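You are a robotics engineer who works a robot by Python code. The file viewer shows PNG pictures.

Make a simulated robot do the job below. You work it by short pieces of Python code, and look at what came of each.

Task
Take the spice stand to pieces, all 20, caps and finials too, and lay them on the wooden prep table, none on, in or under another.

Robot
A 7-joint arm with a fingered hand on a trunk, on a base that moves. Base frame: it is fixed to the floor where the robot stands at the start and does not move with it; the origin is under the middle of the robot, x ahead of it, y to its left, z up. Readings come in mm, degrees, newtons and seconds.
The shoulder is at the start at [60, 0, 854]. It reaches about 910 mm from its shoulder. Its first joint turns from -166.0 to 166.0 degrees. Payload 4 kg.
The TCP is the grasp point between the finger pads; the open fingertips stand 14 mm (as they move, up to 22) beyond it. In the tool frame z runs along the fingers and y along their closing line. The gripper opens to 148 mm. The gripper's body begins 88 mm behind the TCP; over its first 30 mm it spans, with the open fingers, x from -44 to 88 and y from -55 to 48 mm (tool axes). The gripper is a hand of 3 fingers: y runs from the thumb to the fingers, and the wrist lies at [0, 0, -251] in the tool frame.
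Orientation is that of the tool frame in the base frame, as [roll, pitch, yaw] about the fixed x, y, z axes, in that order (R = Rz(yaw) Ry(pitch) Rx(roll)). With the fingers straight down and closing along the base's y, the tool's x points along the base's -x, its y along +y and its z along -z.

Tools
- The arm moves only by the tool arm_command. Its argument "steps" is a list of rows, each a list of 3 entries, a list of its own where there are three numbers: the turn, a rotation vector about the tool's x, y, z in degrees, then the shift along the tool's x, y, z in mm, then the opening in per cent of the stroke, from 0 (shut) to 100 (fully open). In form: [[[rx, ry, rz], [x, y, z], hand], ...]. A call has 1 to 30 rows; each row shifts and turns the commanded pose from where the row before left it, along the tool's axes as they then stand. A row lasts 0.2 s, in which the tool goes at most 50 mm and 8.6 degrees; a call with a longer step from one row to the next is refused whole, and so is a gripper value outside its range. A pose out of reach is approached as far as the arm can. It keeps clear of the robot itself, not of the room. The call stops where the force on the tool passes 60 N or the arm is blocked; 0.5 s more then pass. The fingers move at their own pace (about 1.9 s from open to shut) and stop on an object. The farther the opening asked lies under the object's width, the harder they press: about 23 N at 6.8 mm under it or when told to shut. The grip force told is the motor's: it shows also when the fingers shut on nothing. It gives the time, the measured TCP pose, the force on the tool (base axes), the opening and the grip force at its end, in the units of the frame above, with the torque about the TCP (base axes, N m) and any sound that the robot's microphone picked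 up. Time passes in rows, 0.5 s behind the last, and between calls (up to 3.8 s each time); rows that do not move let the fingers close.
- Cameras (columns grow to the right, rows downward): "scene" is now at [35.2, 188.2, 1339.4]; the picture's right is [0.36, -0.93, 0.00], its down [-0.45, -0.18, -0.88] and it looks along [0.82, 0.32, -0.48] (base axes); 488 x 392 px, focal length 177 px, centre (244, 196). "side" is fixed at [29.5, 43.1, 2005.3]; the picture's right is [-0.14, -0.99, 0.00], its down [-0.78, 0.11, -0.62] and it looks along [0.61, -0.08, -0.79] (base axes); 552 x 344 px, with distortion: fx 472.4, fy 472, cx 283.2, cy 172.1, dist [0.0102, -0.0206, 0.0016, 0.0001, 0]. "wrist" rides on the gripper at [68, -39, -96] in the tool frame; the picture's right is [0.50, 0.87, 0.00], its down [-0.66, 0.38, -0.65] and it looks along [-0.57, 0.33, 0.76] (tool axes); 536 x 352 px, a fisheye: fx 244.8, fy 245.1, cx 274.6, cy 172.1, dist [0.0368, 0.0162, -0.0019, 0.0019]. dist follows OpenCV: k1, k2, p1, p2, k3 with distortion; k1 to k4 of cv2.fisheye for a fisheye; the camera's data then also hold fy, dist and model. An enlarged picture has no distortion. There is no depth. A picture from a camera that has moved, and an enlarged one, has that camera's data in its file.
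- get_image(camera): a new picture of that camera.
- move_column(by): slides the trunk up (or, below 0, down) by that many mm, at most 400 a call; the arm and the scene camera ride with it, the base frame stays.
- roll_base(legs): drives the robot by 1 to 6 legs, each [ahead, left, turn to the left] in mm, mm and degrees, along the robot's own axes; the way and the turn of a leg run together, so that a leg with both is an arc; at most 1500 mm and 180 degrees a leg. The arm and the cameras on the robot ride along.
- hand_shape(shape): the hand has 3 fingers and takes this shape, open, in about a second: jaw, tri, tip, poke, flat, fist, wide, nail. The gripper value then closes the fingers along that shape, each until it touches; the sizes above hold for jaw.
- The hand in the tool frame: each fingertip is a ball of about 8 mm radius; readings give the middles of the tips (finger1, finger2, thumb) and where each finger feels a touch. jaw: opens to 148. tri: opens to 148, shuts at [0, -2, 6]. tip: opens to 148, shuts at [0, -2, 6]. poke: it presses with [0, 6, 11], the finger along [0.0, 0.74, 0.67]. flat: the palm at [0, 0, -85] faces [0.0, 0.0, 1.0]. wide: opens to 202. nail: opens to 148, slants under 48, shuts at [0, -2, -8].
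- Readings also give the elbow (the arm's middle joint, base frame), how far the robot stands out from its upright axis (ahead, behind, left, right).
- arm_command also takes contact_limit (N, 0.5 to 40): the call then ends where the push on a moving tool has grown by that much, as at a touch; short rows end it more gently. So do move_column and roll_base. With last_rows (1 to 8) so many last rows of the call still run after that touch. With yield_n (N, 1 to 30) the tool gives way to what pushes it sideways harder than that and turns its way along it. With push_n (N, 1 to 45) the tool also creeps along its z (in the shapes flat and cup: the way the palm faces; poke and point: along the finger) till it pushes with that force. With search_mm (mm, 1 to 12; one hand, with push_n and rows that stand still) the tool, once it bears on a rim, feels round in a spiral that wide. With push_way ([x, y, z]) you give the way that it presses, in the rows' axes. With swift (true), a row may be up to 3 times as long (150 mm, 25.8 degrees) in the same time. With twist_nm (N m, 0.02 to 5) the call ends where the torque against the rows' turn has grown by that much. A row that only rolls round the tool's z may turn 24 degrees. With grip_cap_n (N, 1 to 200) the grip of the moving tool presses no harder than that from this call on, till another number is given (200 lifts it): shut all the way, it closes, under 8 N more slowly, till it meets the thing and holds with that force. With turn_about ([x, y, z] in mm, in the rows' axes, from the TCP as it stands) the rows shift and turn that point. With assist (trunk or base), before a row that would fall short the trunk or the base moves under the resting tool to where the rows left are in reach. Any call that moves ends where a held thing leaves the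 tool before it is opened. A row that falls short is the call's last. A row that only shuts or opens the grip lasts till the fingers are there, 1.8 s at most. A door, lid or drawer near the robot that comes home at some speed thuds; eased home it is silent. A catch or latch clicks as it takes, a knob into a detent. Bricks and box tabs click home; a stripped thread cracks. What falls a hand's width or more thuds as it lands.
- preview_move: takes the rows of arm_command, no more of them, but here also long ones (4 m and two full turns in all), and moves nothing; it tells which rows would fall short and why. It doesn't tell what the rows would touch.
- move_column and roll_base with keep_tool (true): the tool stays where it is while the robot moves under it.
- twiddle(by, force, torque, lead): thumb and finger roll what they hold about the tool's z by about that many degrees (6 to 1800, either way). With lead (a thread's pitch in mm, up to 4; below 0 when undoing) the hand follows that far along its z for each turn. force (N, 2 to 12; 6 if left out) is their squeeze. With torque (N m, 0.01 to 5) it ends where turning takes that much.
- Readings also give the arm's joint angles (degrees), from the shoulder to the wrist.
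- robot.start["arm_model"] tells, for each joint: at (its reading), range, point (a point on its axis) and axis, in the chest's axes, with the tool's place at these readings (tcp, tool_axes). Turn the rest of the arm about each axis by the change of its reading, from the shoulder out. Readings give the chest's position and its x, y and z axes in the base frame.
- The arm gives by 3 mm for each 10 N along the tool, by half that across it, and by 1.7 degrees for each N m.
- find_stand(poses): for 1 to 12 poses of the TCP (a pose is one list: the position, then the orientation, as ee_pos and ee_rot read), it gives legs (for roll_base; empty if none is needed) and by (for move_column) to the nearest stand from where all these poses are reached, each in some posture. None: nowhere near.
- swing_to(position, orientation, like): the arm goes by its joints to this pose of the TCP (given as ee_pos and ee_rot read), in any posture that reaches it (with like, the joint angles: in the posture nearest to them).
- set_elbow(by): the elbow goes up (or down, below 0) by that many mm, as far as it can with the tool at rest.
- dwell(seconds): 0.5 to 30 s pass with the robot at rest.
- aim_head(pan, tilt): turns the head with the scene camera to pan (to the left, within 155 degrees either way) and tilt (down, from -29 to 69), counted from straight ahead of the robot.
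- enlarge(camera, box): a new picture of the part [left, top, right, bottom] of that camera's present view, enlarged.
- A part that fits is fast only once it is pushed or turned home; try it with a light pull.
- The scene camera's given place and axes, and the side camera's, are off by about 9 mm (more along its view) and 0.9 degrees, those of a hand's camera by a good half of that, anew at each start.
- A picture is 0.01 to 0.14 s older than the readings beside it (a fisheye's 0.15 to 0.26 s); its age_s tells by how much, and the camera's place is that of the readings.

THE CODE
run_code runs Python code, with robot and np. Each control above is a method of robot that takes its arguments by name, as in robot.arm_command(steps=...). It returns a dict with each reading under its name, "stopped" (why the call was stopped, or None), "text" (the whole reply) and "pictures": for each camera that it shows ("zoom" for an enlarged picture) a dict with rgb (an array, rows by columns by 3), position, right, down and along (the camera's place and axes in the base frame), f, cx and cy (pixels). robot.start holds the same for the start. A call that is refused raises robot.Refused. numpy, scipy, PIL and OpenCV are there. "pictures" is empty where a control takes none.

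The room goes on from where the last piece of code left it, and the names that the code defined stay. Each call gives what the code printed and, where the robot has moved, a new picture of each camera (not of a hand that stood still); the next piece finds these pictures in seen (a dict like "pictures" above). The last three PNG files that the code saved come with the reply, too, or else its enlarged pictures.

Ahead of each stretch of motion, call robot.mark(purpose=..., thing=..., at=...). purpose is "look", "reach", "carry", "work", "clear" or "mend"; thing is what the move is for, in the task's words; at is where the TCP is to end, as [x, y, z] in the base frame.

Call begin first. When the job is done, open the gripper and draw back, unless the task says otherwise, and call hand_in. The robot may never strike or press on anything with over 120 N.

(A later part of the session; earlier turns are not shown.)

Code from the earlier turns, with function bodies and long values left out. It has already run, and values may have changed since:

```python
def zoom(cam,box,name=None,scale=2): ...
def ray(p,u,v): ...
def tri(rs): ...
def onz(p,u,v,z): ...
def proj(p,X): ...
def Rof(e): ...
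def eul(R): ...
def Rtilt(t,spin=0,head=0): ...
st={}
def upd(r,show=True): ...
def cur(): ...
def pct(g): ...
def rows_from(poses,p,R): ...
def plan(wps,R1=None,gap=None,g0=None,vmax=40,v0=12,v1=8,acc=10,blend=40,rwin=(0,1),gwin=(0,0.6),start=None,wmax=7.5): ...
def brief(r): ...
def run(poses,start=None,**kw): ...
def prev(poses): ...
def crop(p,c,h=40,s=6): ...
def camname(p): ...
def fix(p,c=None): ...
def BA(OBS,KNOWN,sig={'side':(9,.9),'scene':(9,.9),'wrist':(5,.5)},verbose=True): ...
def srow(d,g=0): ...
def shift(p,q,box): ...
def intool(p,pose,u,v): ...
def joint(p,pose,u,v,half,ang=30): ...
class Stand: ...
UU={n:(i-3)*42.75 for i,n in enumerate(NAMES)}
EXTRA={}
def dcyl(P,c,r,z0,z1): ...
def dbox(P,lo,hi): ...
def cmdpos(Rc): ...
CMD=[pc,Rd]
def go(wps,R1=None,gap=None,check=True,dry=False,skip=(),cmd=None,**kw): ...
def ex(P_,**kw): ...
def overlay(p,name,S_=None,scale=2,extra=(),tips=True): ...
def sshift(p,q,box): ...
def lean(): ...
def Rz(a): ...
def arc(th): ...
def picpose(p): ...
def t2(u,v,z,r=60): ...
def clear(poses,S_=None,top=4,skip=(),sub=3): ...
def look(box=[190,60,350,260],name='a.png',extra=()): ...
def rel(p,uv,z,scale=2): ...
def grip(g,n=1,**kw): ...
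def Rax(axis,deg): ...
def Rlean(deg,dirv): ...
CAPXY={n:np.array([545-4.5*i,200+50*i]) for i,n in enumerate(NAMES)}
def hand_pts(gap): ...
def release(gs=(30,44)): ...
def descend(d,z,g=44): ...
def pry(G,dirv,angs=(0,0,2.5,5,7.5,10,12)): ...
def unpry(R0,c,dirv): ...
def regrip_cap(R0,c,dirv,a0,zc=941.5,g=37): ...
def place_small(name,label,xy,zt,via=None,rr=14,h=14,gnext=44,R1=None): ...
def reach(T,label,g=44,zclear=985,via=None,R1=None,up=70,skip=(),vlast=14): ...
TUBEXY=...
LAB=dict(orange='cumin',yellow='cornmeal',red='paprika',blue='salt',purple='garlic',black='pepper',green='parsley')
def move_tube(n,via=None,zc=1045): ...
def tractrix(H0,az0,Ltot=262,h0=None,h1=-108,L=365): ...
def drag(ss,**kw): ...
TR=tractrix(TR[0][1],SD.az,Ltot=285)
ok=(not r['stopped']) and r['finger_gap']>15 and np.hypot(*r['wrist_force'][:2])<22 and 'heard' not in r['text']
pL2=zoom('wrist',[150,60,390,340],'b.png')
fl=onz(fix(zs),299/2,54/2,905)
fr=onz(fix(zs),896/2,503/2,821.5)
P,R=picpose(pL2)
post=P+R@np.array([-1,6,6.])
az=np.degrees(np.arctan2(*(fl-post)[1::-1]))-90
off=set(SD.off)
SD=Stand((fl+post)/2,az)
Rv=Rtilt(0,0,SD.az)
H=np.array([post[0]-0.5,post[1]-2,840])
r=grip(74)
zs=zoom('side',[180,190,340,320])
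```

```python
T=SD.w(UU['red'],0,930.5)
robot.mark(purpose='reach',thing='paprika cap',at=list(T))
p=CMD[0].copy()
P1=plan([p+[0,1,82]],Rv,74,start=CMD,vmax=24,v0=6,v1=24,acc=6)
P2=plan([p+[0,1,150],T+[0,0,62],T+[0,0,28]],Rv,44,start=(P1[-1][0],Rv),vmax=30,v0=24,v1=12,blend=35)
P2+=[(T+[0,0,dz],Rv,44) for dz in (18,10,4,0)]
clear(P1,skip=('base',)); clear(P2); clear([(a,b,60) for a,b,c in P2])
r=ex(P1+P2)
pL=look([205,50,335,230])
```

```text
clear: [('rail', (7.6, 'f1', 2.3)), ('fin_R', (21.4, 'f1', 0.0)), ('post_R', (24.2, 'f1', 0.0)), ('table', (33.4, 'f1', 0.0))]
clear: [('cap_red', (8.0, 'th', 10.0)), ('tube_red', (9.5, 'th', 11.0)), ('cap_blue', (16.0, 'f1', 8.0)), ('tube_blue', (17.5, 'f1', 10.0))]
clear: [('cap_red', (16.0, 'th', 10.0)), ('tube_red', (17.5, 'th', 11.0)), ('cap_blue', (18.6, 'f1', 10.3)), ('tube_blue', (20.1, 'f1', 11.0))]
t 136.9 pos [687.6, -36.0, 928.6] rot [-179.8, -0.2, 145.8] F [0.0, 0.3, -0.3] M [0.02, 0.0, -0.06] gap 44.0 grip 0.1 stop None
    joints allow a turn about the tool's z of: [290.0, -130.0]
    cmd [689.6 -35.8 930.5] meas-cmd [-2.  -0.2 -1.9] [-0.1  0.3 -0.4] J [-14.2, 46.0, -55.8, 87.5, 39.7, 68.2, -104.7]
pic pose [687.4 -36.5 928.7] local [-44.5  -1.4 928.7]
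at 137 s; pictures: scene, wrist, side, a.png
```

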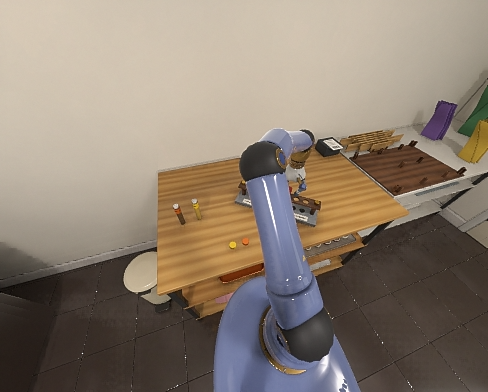

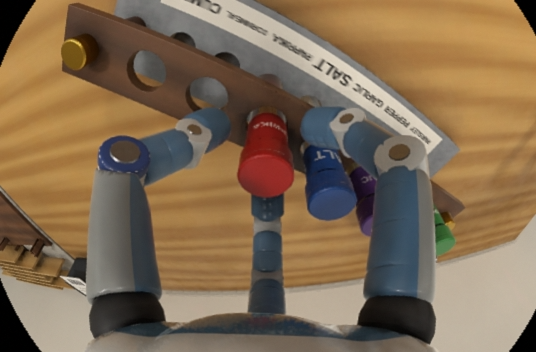

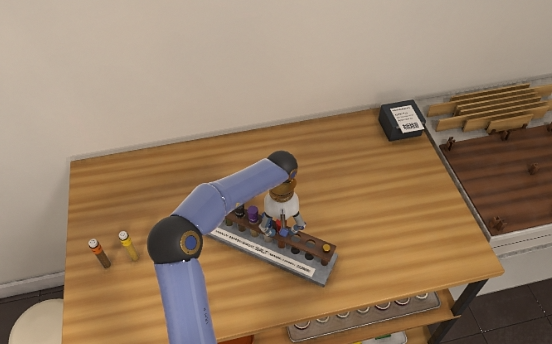

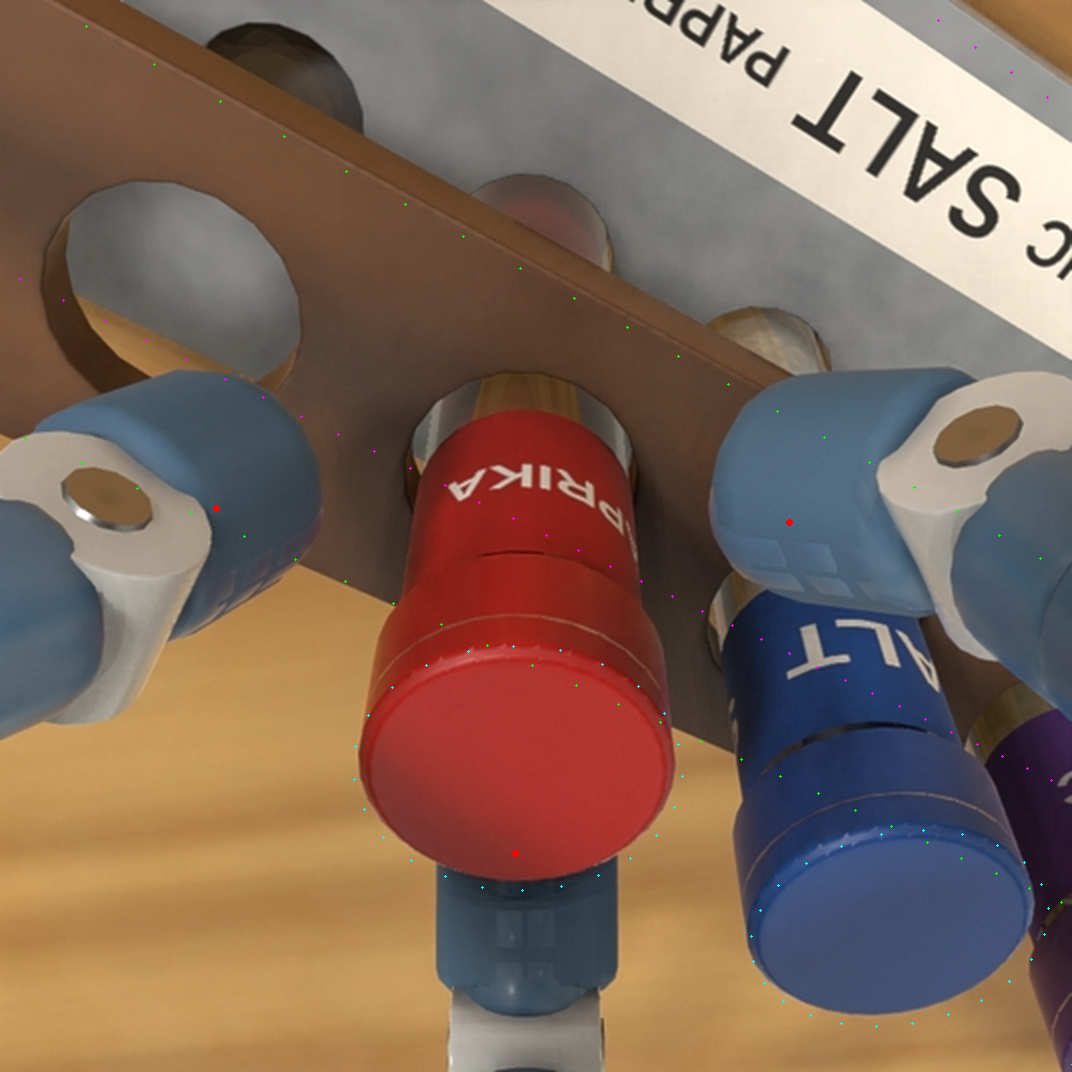

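```python
def pop_cap(n,amax=18):
    G=CMD[0].copy(); R0=CMD[1].copy(); c=G+R0@np.array([0,0,5.])
    camdir=R0@np.array([np.cos(np.radians(-30)),np.sin(np.radians(-30)),0])
    robot.mark(purpose='work',thing=LAB[n]+' cap',at=list(G))
    r=grip(0,grip_cap_n=200)
    def pose(a):
        R_=Rlean(a,camdir)@R0; return (c+[0,0,1.0-a*0.12]-R_@np.array([0,0,5.]),R_,0)
    a=amax
    r=ex([pose(x) for x in np.arange(3,amax+0.1,3)])
    ok='pop' in r['text']
    if not ok:
        a=amax+5; r=ex([pose(amax+2),pose(amax+4),pose(amax+5)]); ok='pop' in r['text']
    zoom('wrist',[205,50,335,210],'a.png')
    if ok:
        regrip_cap(R0,c,camdir,a,zc=942.5)
        robot.mark(purpose='carry',thing=LAB[n]+' cap',at=list(CAPXY[n])+[816])
        go([CMD[0]+[0,0,26]],None,0,vmax=10,v0=4,v1=8,acc=4,check=False)
        zoom('wrist',[205,50,335,210],'b.png')
    return ok,R0,c,camdir
ok,R0,c,camdir=pop_cap('red')
```

```text
t 138.4 pos [687.7, -35.8, 928.7] rot [-179.8, -0.1, 145.8] F [0.0, -0.4, -0.2] M [0.01, -0.03, 0.01] gap 20.1 grip 15.9 stop None
    mean force: [0.15, -0.15, 0.12] | touch: [[11.2, 8.1, 5.1], [-11.5, 6.6, 4.9], [0.9, -10.5, 4.8]] | joints allow a turn about the tool's z of: [290.0, -130.0]
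    tips [[16.1, 8.5, 4.4], [-17.4, 10.4, 5.4], [-0.1, -15.0, 4.6]]
t 140.1 pos [684.5, -35.4, 928.1] rot [171.1, 15.1, 144.7] F [-2.8, 0.4, 0.9] M [0.02, 0.31, -0.05] gap 19.4 grip 23.0 stop None
    touch: [[11.0, 8.2, 4.9], [-13.2, 8.4, 5.2], [0.3, -8.9, 5.1]] | joints allow a turn about the tool's z of: [300.0, -140.0] | heard: pop
    cmd [688.  -35.7 929.1] meas-cmd [-3.5  0.3 -1. ] [-0.   0.5 -0.3] J [-17.1, 34.1, -53.8, 106.8, 51.1, 45.6, -119.0]
t 141.5 pos [686.1, -34.7, 927.1] rot [170.8, 15.6, 144.7] F [-0.1, -0.4, 0.8] M [-0.06, -0.01, 0.01] gap 36.4 grip 0.2 stop None
    mean force: [-0.84, -0.05, 0.19] | joints allow a turn about the tool's z of: [300.0, -140.0]
    tips [[23.0, 14.7, 5.5], [-23.5, 14.4, 6.0], [0.3, -26.0, 6.0]]
t 142.9 pos [685.0, -36.4, 941.2] rot [179.8, -0.1, 145.7] F [0.0, -0.2, -0.1] M [0.01, -0.01, 0.0] gap 36.2 grip 0.1 stop None
    joints allow a turn about the tool's z of: [290.0, -130.0]
    cmd [689.6 -35.8 942.5] meas-cmd [-4.6 -0.6 -1.3] [ 0.2 -0.  -0.5] J [-14.1, 44.6, -55.8, 86.8, 38.5, 69.3, -103.9]
t 144.0 pos [685.0, -36.5, 940.8] rot [179.7, 0.0, 145.7] F [0.4, -0.5, -0.6] M [-0.01, -0.01, 0.02] gap 23.8 grip 8.5 stop None
    mean force: [0.0, 0.12, 0.32] | touch: [[13.1, 6.3, 6.0], [-12.1, 6.8, 5.9], [0.3, -13.9, 6.7]] | joints allow a turn about the tool's z of: [290.0, -130.0]
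    tips [[17.0, 10.2, 6.5], [-17.2, 10.0, 5.9], [-1.2, -19.6, 6.3]]
t 145.2 pos [686.4, -35.3, 966.8] rot [179.8, 0.0, 145.7] F [0.2, -0.4, -0.2] M [-0.01, 0.01, 0.05] gap 23.8 grip 7.9 stop None
    touch: [[13.3, 7.0, 4.9], [-12.1, 7.0, 6.2], [-0.4, -14.1, 6.9]] | joints allow a turn about the tool's z of: [290.0, -80.0]
    cmd [689.6 -35.8 968.5] meas-cmd [-3.2  0.5 -1.7] [ 0.2 -0.1 -0.5] J [-15.0, 43.4, -57.9, 84.8, 37.7, 72.8, -103.2]
at 145 s; pictures: scene, wrist, side, a.png, b.png
```

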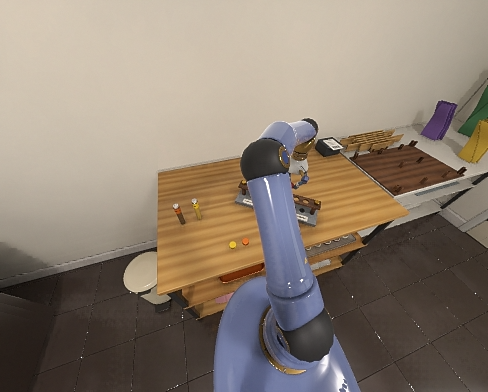

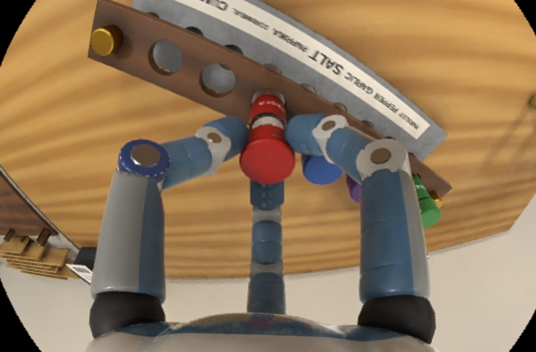

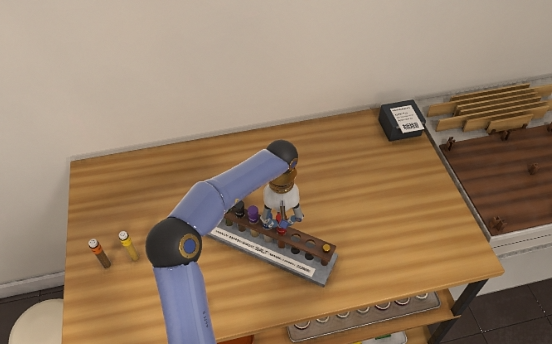

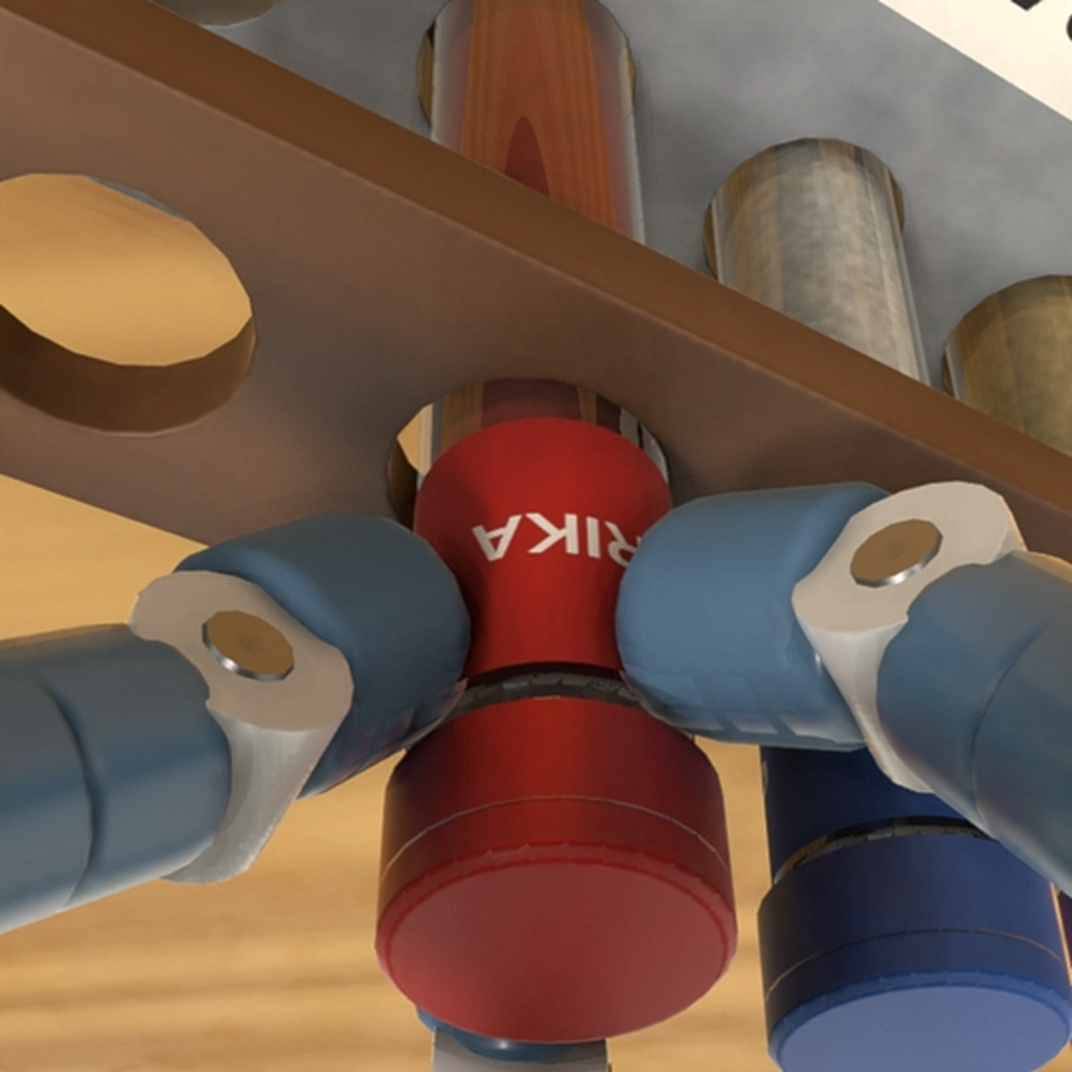

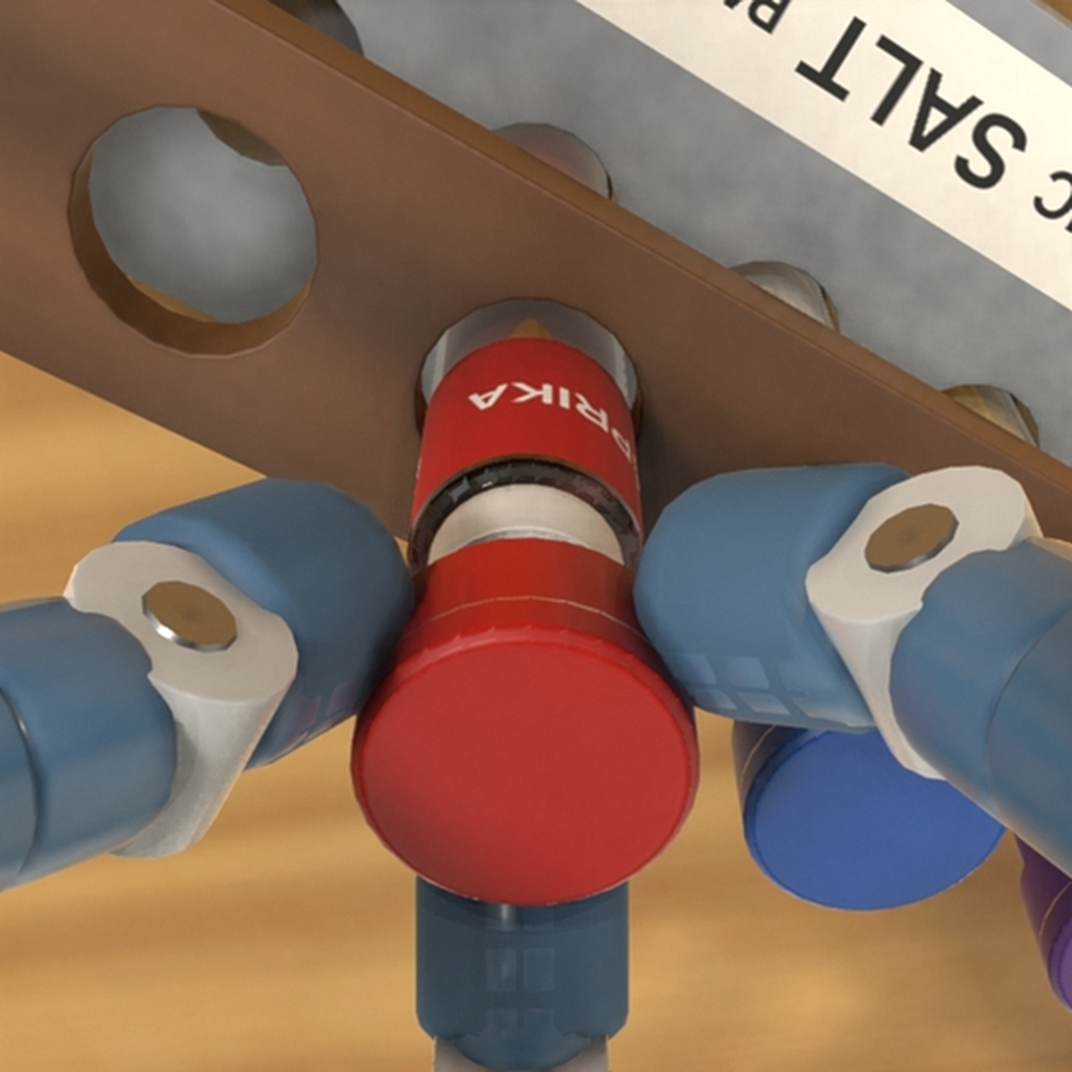

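```python
TUBEXY.update(red=(722,308),blue=(632,498),purple=(640,423),black=(646,347),green=(652,271))
def cap_then_tube(n,via=None,via2=None):
    SD.off.add('cap_'+n)
    place_small('cap_'+n,LAB[n]+' cap',CAPXY[n],816.5,via=via)
    reach(SD.w(UU[n],0,923),LAB[n]+' tube',via=via2)
    return look([205,50,335,230])
pL=cap_then_tube('red')
```

```text
clear: [('x_cap_yellow', (15.5, 'th', 14.0)), ('cap_blue', (25.5, 'f2', 0.0)), ('tube_blue', (38.1, 'f2', 0.0)), ('tube_red', (39.6, 'th', 0.0))]
t 148.7 pos [534.9, 300.5, 815.1] rot [179.8, 0.0, 145.7] F [0.1, 0.4, 0.0] M [0.02, -0.01, 0.01] gap 24.1 grip 11.9 stop None
    touch: [[13.3, 7.7, 5.0], [-11.9, 6.9, 6.1], [0.1, -12.0, 5.1]] | joints allow a turn about the tool's z of: [260.0, -200.0]
    cmd [536.  300.  816.5] meas-cmd [-1.1  0.5 -1.4] [ 0.2 -0.1 -0.5] J [-68.2, 37.9, -51.0, 127.3, 50.8, 38.2, -75.9]
t 150.1 pos [534.9, 300.5, 815.5] rot [179.7, 0.0, 145.7] F [-0.7, 0.4, -0.3] M [-0.01, 0.01, -0.04] gap 43.7 grip 0.0 stop None
    mean force: [-0.12, 0.1, 0.37] | joints allow a turn about the tool's z of: [260.0, -200.0]
    tips [[26.0, 15.5, 5.7], [-26.3, 15.5, 6.1], [-0.8, -29.8, 6.1]]
clear: [('tube_red', (9.5, 'th', 15.0)), ('cap_blue', (16.0, 'f1', 12.3)), ('tube_blue', (17.5, 'f1', 13.3)), ('rail', (18.0, 'th', 15.0))]
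t 153.9 pos [686.8, -36.2, 922.1] rot [179.7, 0.0, 145.7] F [0.5, -0.6, 1.0] M [-0.01, -0.03, -0.03] gap 43.7 grip 0.0 stop None
    joints allow a turn about the tool's z of: [290.0, -130.0]
    cmd [689.6 -35.8 923. ] meas-cmd [-2.8 -0.4 -0.9] [ 0.2 -0.2 -0.5] J [-13.5, 45.8, -54.3, 88.2, 39.5, 66.7, -104.7]
pic pose [687.9 -36.2 921.2] local [-44.   -1.2 921.2]
at 154 s; pictures: scene, wrist, side, a.png
```

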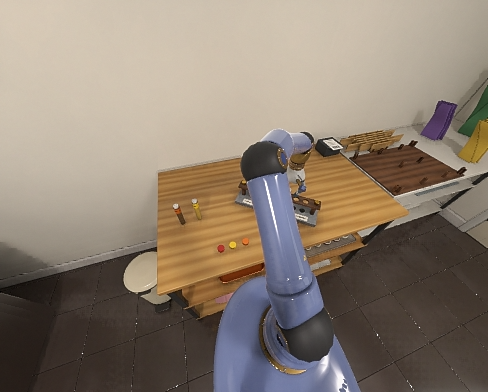

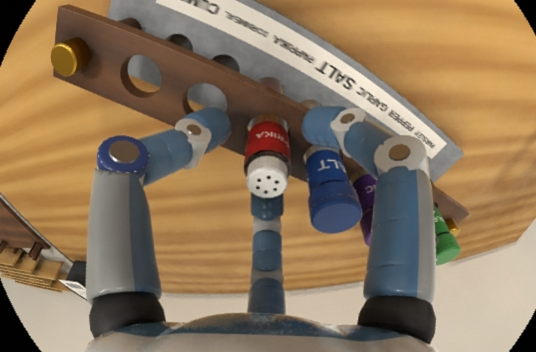

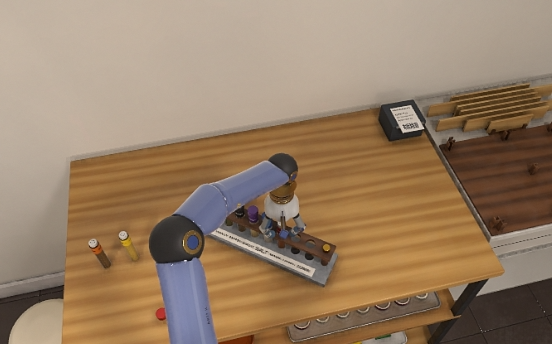

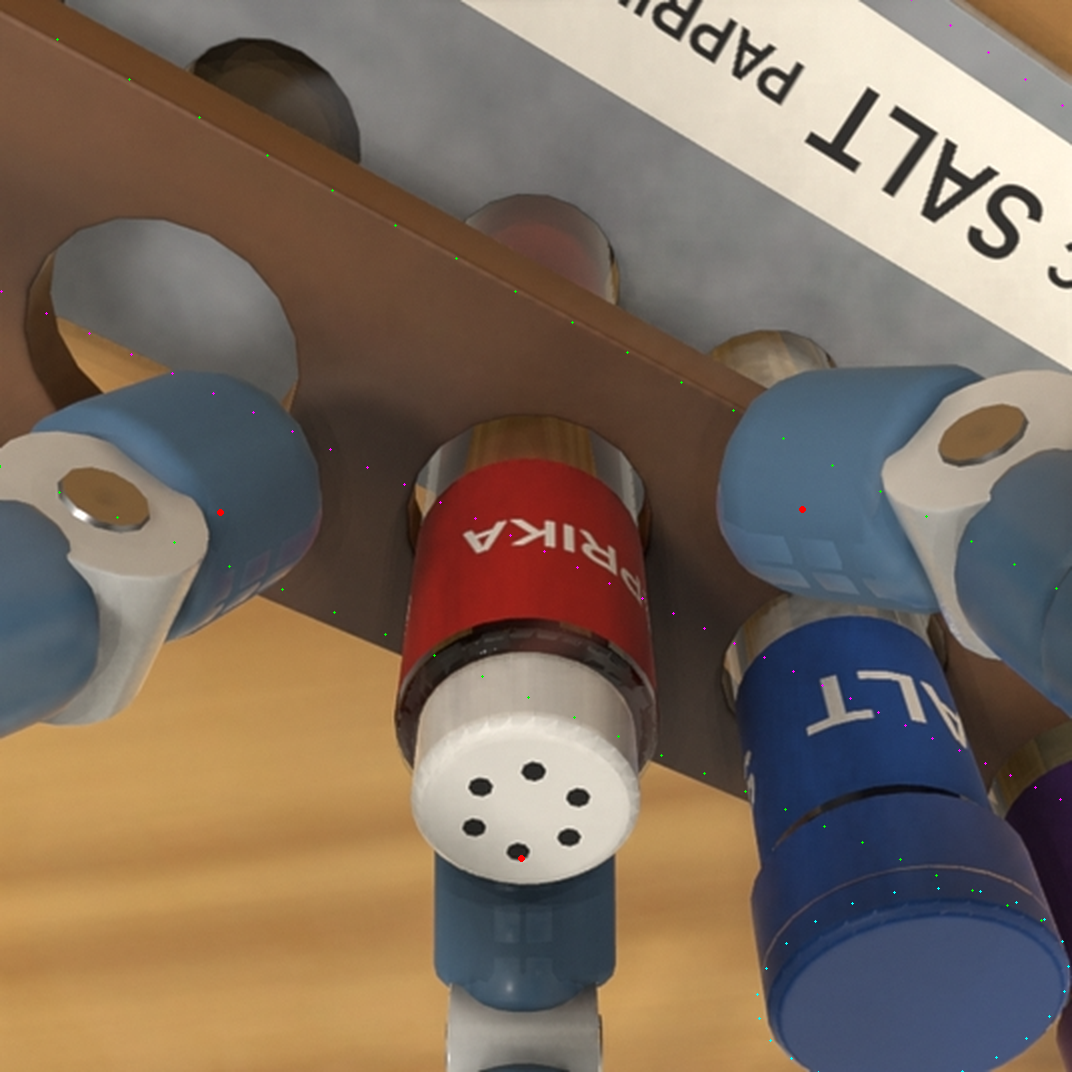

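```python
r=move_tube('red')
```

```text
t 155.5 pos [686.9, -36.2, 921.8] rot [179.7, 0.0, 145.7] F [0.8, -0.6, 0.0] M [-0.03, 0.0, 0.0] gap 20.8 grip 8.3 stop None
    mean force: [-0.12, -0.23, 0.13] | touch: [[11.2, 7.0, 4.8], [-11.2, 7.0, 6.5], [-0.1, -11.3, 4.5]] | joints allow a turn about the tool's z of: [290.0, -130.0]
    tips [[16.2, 8.8, 5.1], [-16.4, 8.7, 6.2], [0.7, -16.9, 4.8]]
clear: [('cap_blue', (18.0, 'held', 0.0)), ('tube_blue', (20.8, 'held', 0.0)), ('x_tube_yellow', (29.2, 'f1', 13.0)), ('rail', (34.2, 'held', 0.0))]
t 160.0 pos [721.8, 305.8, 925.5] rot [179.8, -0.1, 145.7] F [-0.4, 0.3, -0.7] M [0.01, 0.01, 0.0] gap 21.3 grip 8.8 stop None
    touch: [[12.6, 7.6, 5.9], [-10.5, 6.1, 6.2], [0.1, -11.3, 5.0]] | joints allow a turn about the tool's z of: [250.0, -170.0]
    cmd [722. 308. 926.] meas-cmd [-0.2 -2.2 -0.5] [ 0.2 -0.  -0.5] J [-49.4, 49.1, -54.4, 81.4, 41.0, 70.3, -65.3]
t 161.4 pos [721.7, 308.1, 917.4] rot [179.7, 0.0, 145.7] F [-0.3, -0.4, 1.0] M [0.01, -0.01, -0.03] gap 21.1 grip 8.4 stop stopped in row 5: the force on the tool changed by as much as was asked; the commanded pose now lies on the row's line, as far along as the tool got
    touch: [[11.9, 7.2, 5.1], [-9.5, 7.2, 6.1], [1.0, -10.5, 4.2]] | joints allow a turn about the tool's z of: [250.0, -170.0] | stopped in row 5: the force on the tool changed by as much as was asked; the commanded pose now lies on the row's line, as far along as the tool got
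    cmd [720.9 306.9 918.1] meas-cmd [ 0.8  1.2 -0.7] [ 0.2 -0.2 -0.5] J [-49.8, 50.4, -55.1, 81.6, 42.5, 69.9, -66.0]
at 161 s; pictures: scene, wrist, side, a.png
```

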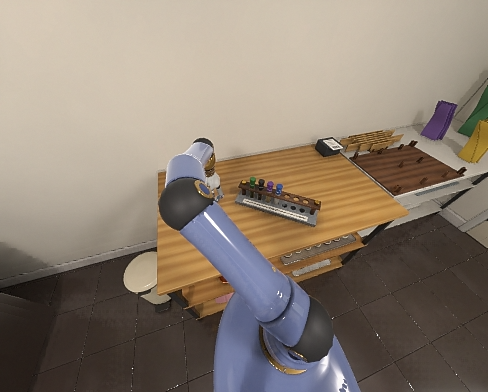

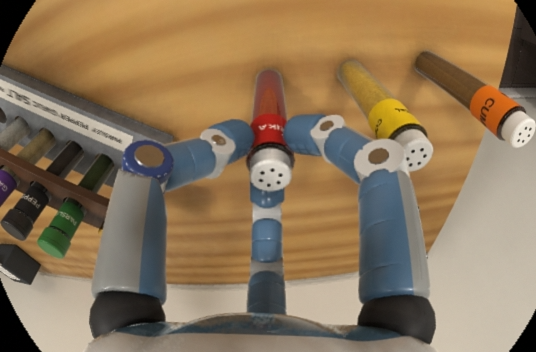

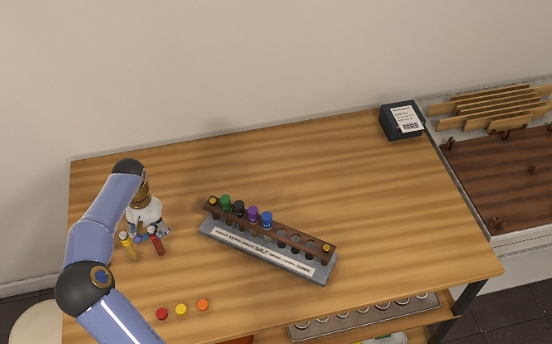

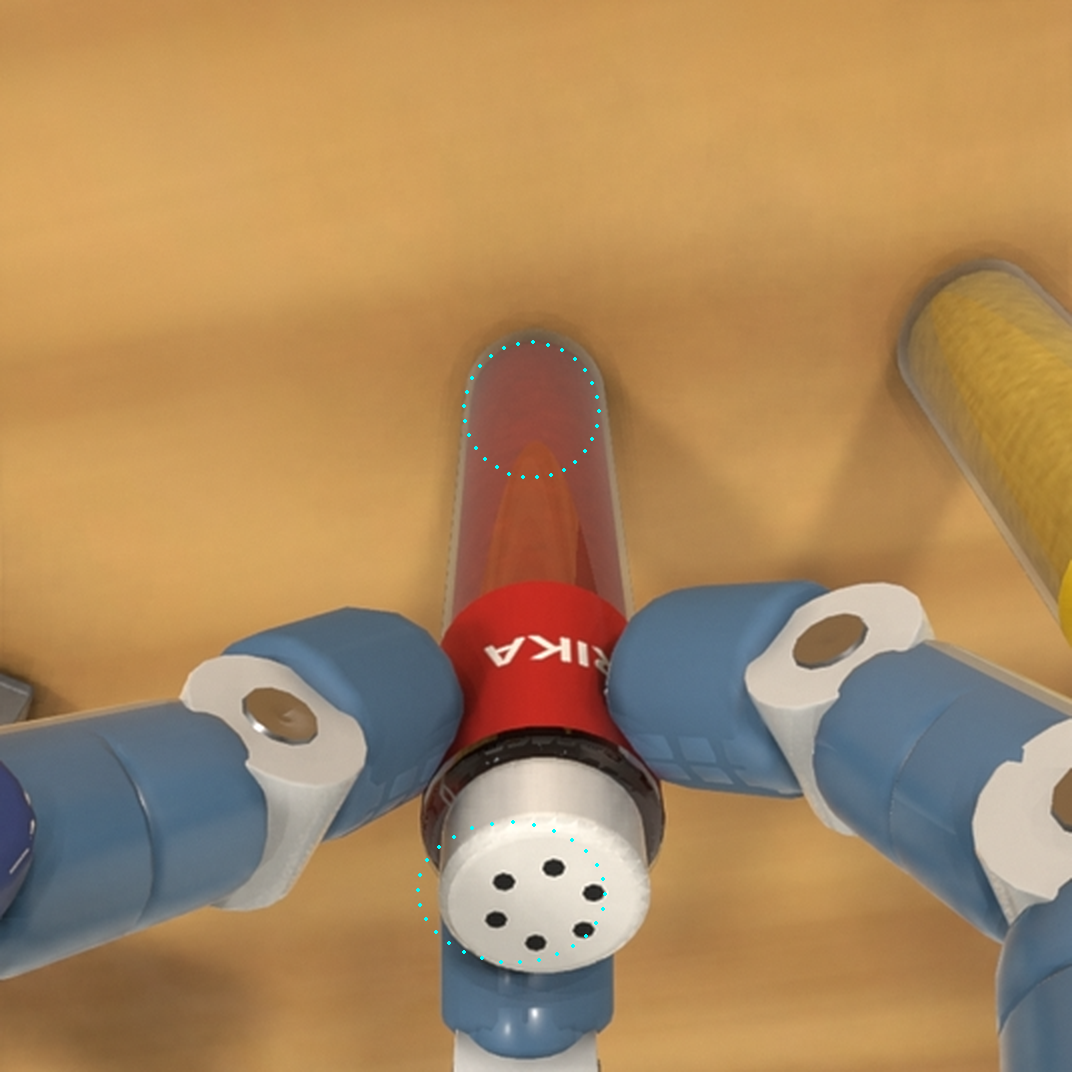

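```python
def tube_then_cap(n,n2):
    robot.mark(purpose='clear',thing=LAB[n]+' tube',at=list(CMD[0]+[0,0,70]))
    r=release(); EXTRA['tube_'+n]=(np.array(r['ee_pos'][:2]),13,130)
    reach(SD.w(UU[n2],0,930.3),LAB[n2]+' cap',up=76,vlast=12)
    return look([205,50,335,230])
pL=tube_then_cap('red','blue')
```

```text
t 163.0 pos [721.5, 308.2, 916.7] rot [179.7, 0.0, 145.7] F [-0.3, 0.1, 0.6] M [0.04, 0.0, 0.0] gap 42.9 grip 0.1 stop None
    mean force: [0.15, -0.15, 0.3] | joints allow a turn about the tool's z of: [250.0, -170.0]
clear: [('cap_blue', (8.0, 'th', 12.3)), ('tube_blue', (9.5, 'th', 13.0)), ('cap_purple', (16.0, 'f2', 11.0)), ('x_tube_red', (16.8, 'f1', 0.0))]
t 166.5 pos [711.2, -0.1, 930.3] rot [179.7, -0.1, 145.7] F [0.4, 0.2, -0.2] M [0.0, 0.0, 0.0] gap 43.1 grip 0.0 stop None
    joints allow a turn about the tool's z of: [280.0, -140.0]
    cmd [713.3  -0.3 930.3] meas-cmd [-2.1  0.2  0. ] [ 0.3 -0.1 -0.5] J [-16.9, 47.1, -54.5, 84.1, 39.8, 69.5, -99.1]
pic pose [712.8   1.2 929.4] local [  0.9  -1.3 929.4]
at 166 s; pictures: scene, wrist, side, a.png
```

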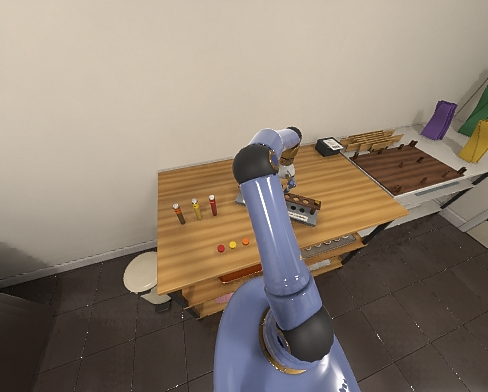

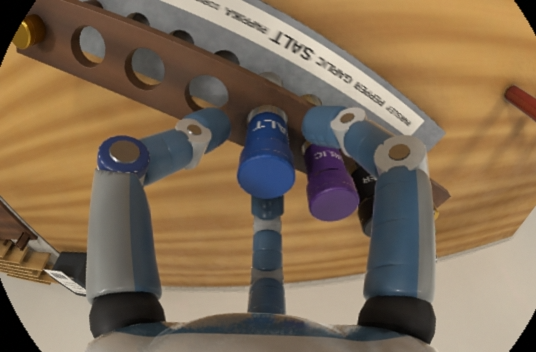

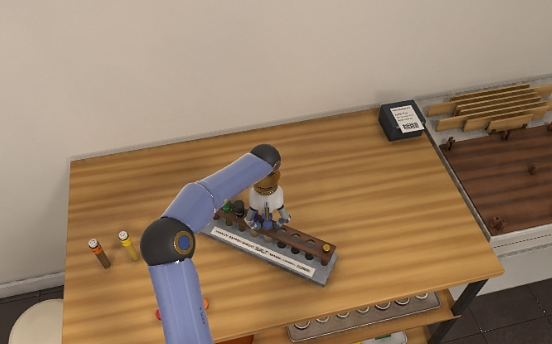

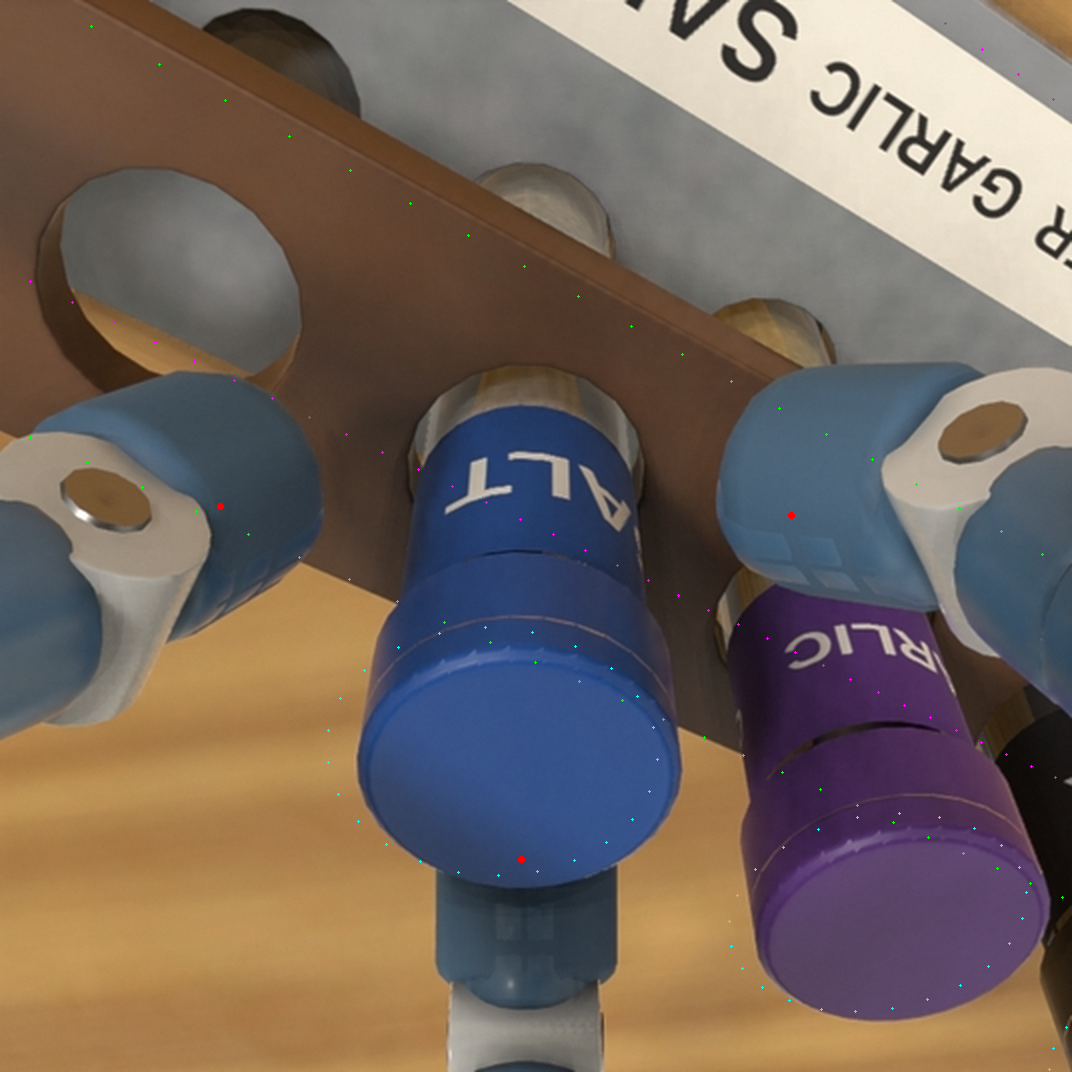

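```python
ok,R0,c,camdir=pop_cap('blue')
```

```text
t 168.1 pos [712.4, 0.2, 928.2] rot [179.7, 0.0, 145.7] F [-0.5, -0.7, 0.3] M [-0.03, 0.01, 0.01] gap 21.2 grip 16.6 stop None
    mean force: [0.3, -0.28, -0.24] | touch: [[11.6, 6.6, 4.1], [-9.5, 6.1, 6.6], [1.1, -12.2, 4.8]] | joints allow a turn about the tool's z of: [280.0, -140.0]
    tips [[16.1, 10.1, 4.9], [-13.5, 8.4, 5.8], [0.1, -15.9, 5.2]]
t 169.8 pos [710.0, 1.4, 929.3] rot [171.1, 15.0, 144.7] F [-2.3, -0.7, 1.6] M [0.03, 0.3, 0.01] gap 20.5 grip 22.7 stop None
    touch: [[11.8, 7.2, 5.2], [-11.0, 6.1, 5.1], [1.1, -11.9, 6.3]] | joints allow a turn about the tool's z of: [300.0, -150.0] | heard: pop
    cmd [711.8  -0.2 928.9] meas-cmd [-1.8  1.6  0.4] [ 0.   0.6 -0.3] J [-21.4, 35.8, -53.6, 104.3, 50.4, 45.7, -112.5]
t 170.9 pos [710.2, -0.9, 927.6] rot [170.7, 15.5, 144.6] F [0.9, 0.0, 0.0] M [-0.03, 0.02, 0.0] gap 38.7 grip 0.1 stop None
    mean force: [-0.73, 0.18, 0.59] | joints allow a turn about the tool's z of: [300.0, -150.0]
    tips [[24.2, 14.3, 4.5], [-23.0, 13.9, 6.1], [0.0, -26.5, 5.5]]
t 172.2 pos [711.9, 1.2, 941.9] rot [-179.9, 0.0, 145.8] F [0.1, 0.1, -0.4] M [0.01, 0.0, 0.0] gap 35.3 grip 0.1 stop None
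    joints allow a turn about the tool's z of: [280.0, -140.0]
    cmd [713.3  -0.3 942.5] meas-cmd [-1.4  1.5 -0.6] [-0.1  0.1 -0.4] J [-17.3, 46.0, -55.0, 83.6, 38.7, 70.4, -98.4]
t 173.4 pos [712.0, 1.1, 941.7] rot [180.0, 0.2, 145.8] F [-0.4, 0.0, 0.6] M [0.0, 0.03, -0.02] gap 23.7 grip 12.7 stop None
    mean force: [0.27, 0.08, 0.34] | touch: [[13.1, 6.8, 5.9], [-12.6, 8.5, 6.5], [-0.1, -13.5, 5.2]] | joints allow a turn about the tool's z of: [280.0, -140.0]
    tips [[17.6, 9.8, 4.9], [-17.0, 9.8, 5.9], [-0.6, -18.0, 6.5]]
t 174.6 pos [712.3, -0.0, 969.1] rot [180.0, 0.2, 145.8] F [-0.2, 0.4, 0.0] M [0.01, -0.02, 0.01] gap 23.4 grip 11.8 stop None
    touch: [[12.8, 6.9, 5.6], [-12.2, 8.7, 6.1], [0.3, -13.3, 4.9]] | joints allow a turn about the tool's z of: [280.0, -90.0]
    cmd [713.3  -0.3 968.5] meas-cmd [-1.   0.3  0.6] [-0.1 -0.2 -0.4] J [-17.8, 44.9, -57.1, 81.3, 38.0, 74.1, -97.8]
at 175 s; pictures: scene, wrist, side, a.png, b.png
```

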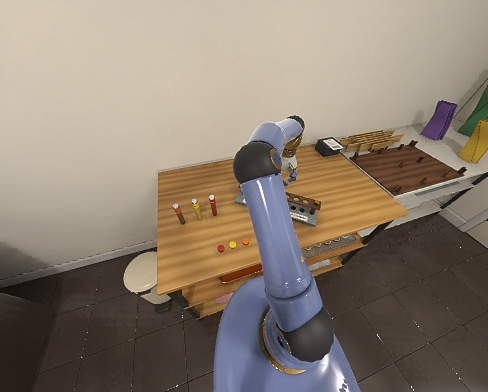

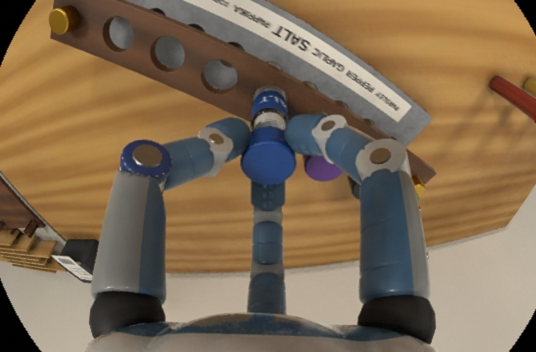

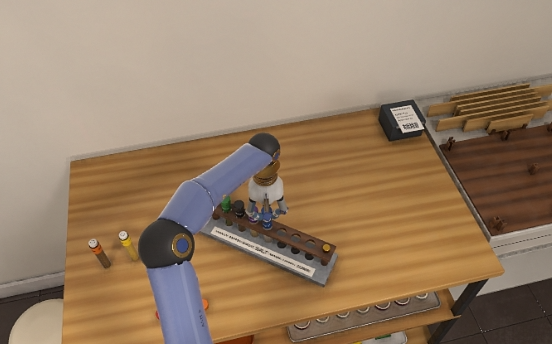

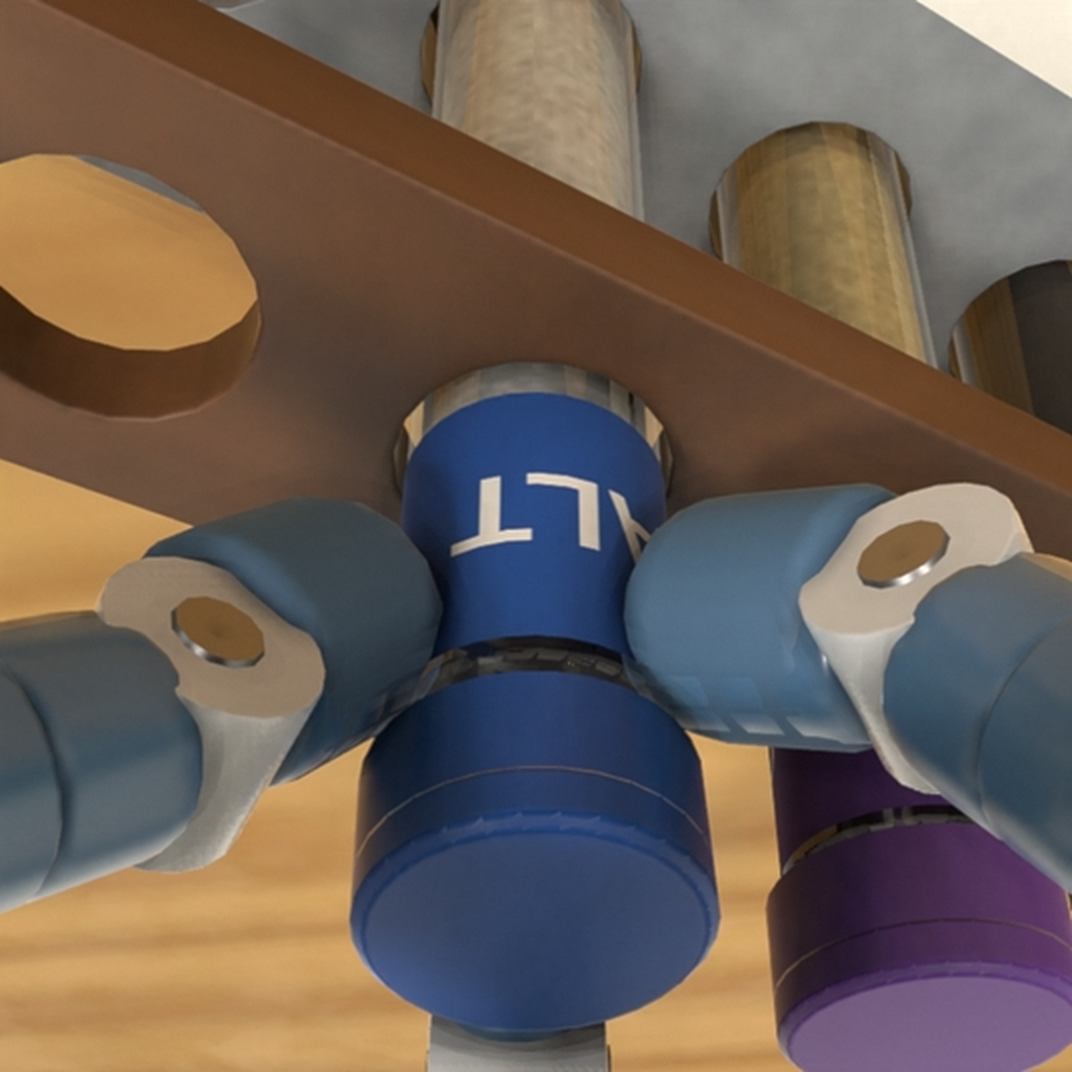

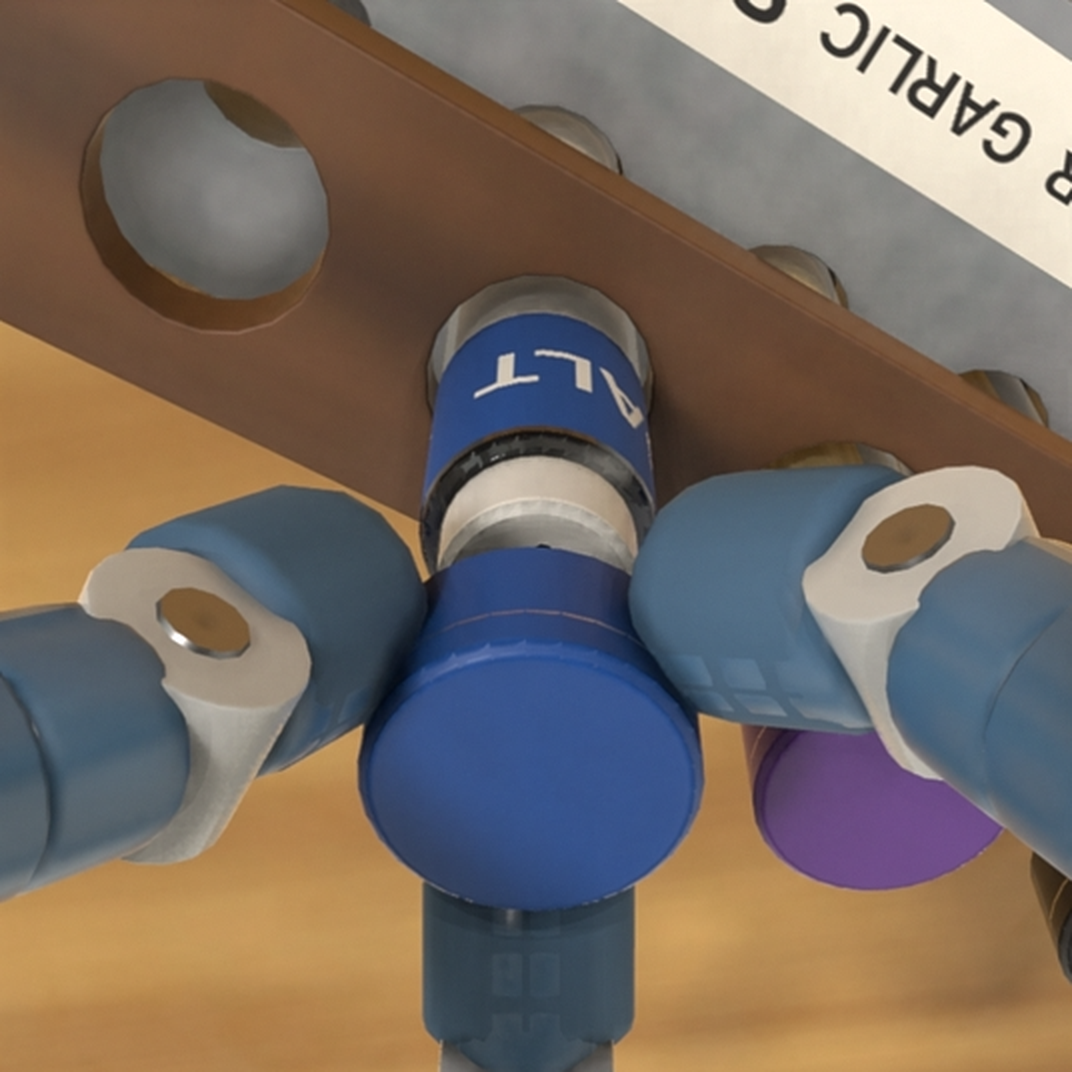

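```python
pL=cap_then_tube('blue'); print(st['elbow'])
```

```text
clear: [('x_cap_red', (15.3, 'th', 15.0)), ('cap_purple', (26.3, 'f2', 0.0)), ('tube_purple', (38.8, 'f2', 0.0)), ('tube_blue', (39.0, 'f2', 0.0))]
t 178.2 pos [532.1, 351.6, 816.8] rot [-179.9, 0.0, 145.9] F [-0.1, -0.2, 0.6] M [0.0, 0.01, 0.0] gap 23.4 grip 11.6 stop None
    touch: [[11.9, 6.0, 5.6], [-12.6, 8.0, 6.4], [0.0, -12.5, 5.1]] | joints allow a turn about the tool's z of: [250.0, -200.0]
    cmd [531.5 350.  816.5] meas-cmd [0.6 1.6 0.3] [-0.1  0.1 -0.3] J [-74.6, 40.6, -51.2, 122.8, 50.5, 41.1, -67.3]
t 179.5 pos [532.1, 351.4, 817.0] rot [-180.0, 0.0, 145.9] F [-0.5, 0.3, -1.1] M [-0.02, -0.03, -0.02] gap 44.8 grip 0.1 stop None
    mean force: [0.16, -0.05, -0.25] | joints allow a turn about the tool's z of: [250.0, -200.0]
    tips [[26.4, 15.4, 5.9], [-25.8, 15.3, 7.0], [0.0, -29.4, 6.4]]
clear: [('tube_blue', (9.5, 'th', 16.0)), ('cap_purple', (16.0, 'f2', 13.3)), ('tube_purple', (17.5, 'f2', 14.3)), ('rail', (18.0, 'th', 16.0))]
t 183.3 pos [712.2, -0.9, 921.7] rot [-180.0, 0.0, 145.9] F [-0.1, 0.0, -0.6] M [-0.02, -0.02, 0.01] gap 45.4 grip 0.1 stop None
    joints allow a turn about the tool's z of: [280.0, -140.0]
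    cmd [713.3  -0.3 923. ] meas-cmd [-1.1 -0.6 -1.3] [-0.   0.  -0.3] J [-16.5, 47.6, -53.7, 84.5, 39.8, 68.3, -99.2]
pic pose [713.    0.1 921. ] local [  0.2  -0.5 921. ]
[469.7, 194.8, 1264.2]
at 183 s; pictures: scene, wrist, side, a.png
```

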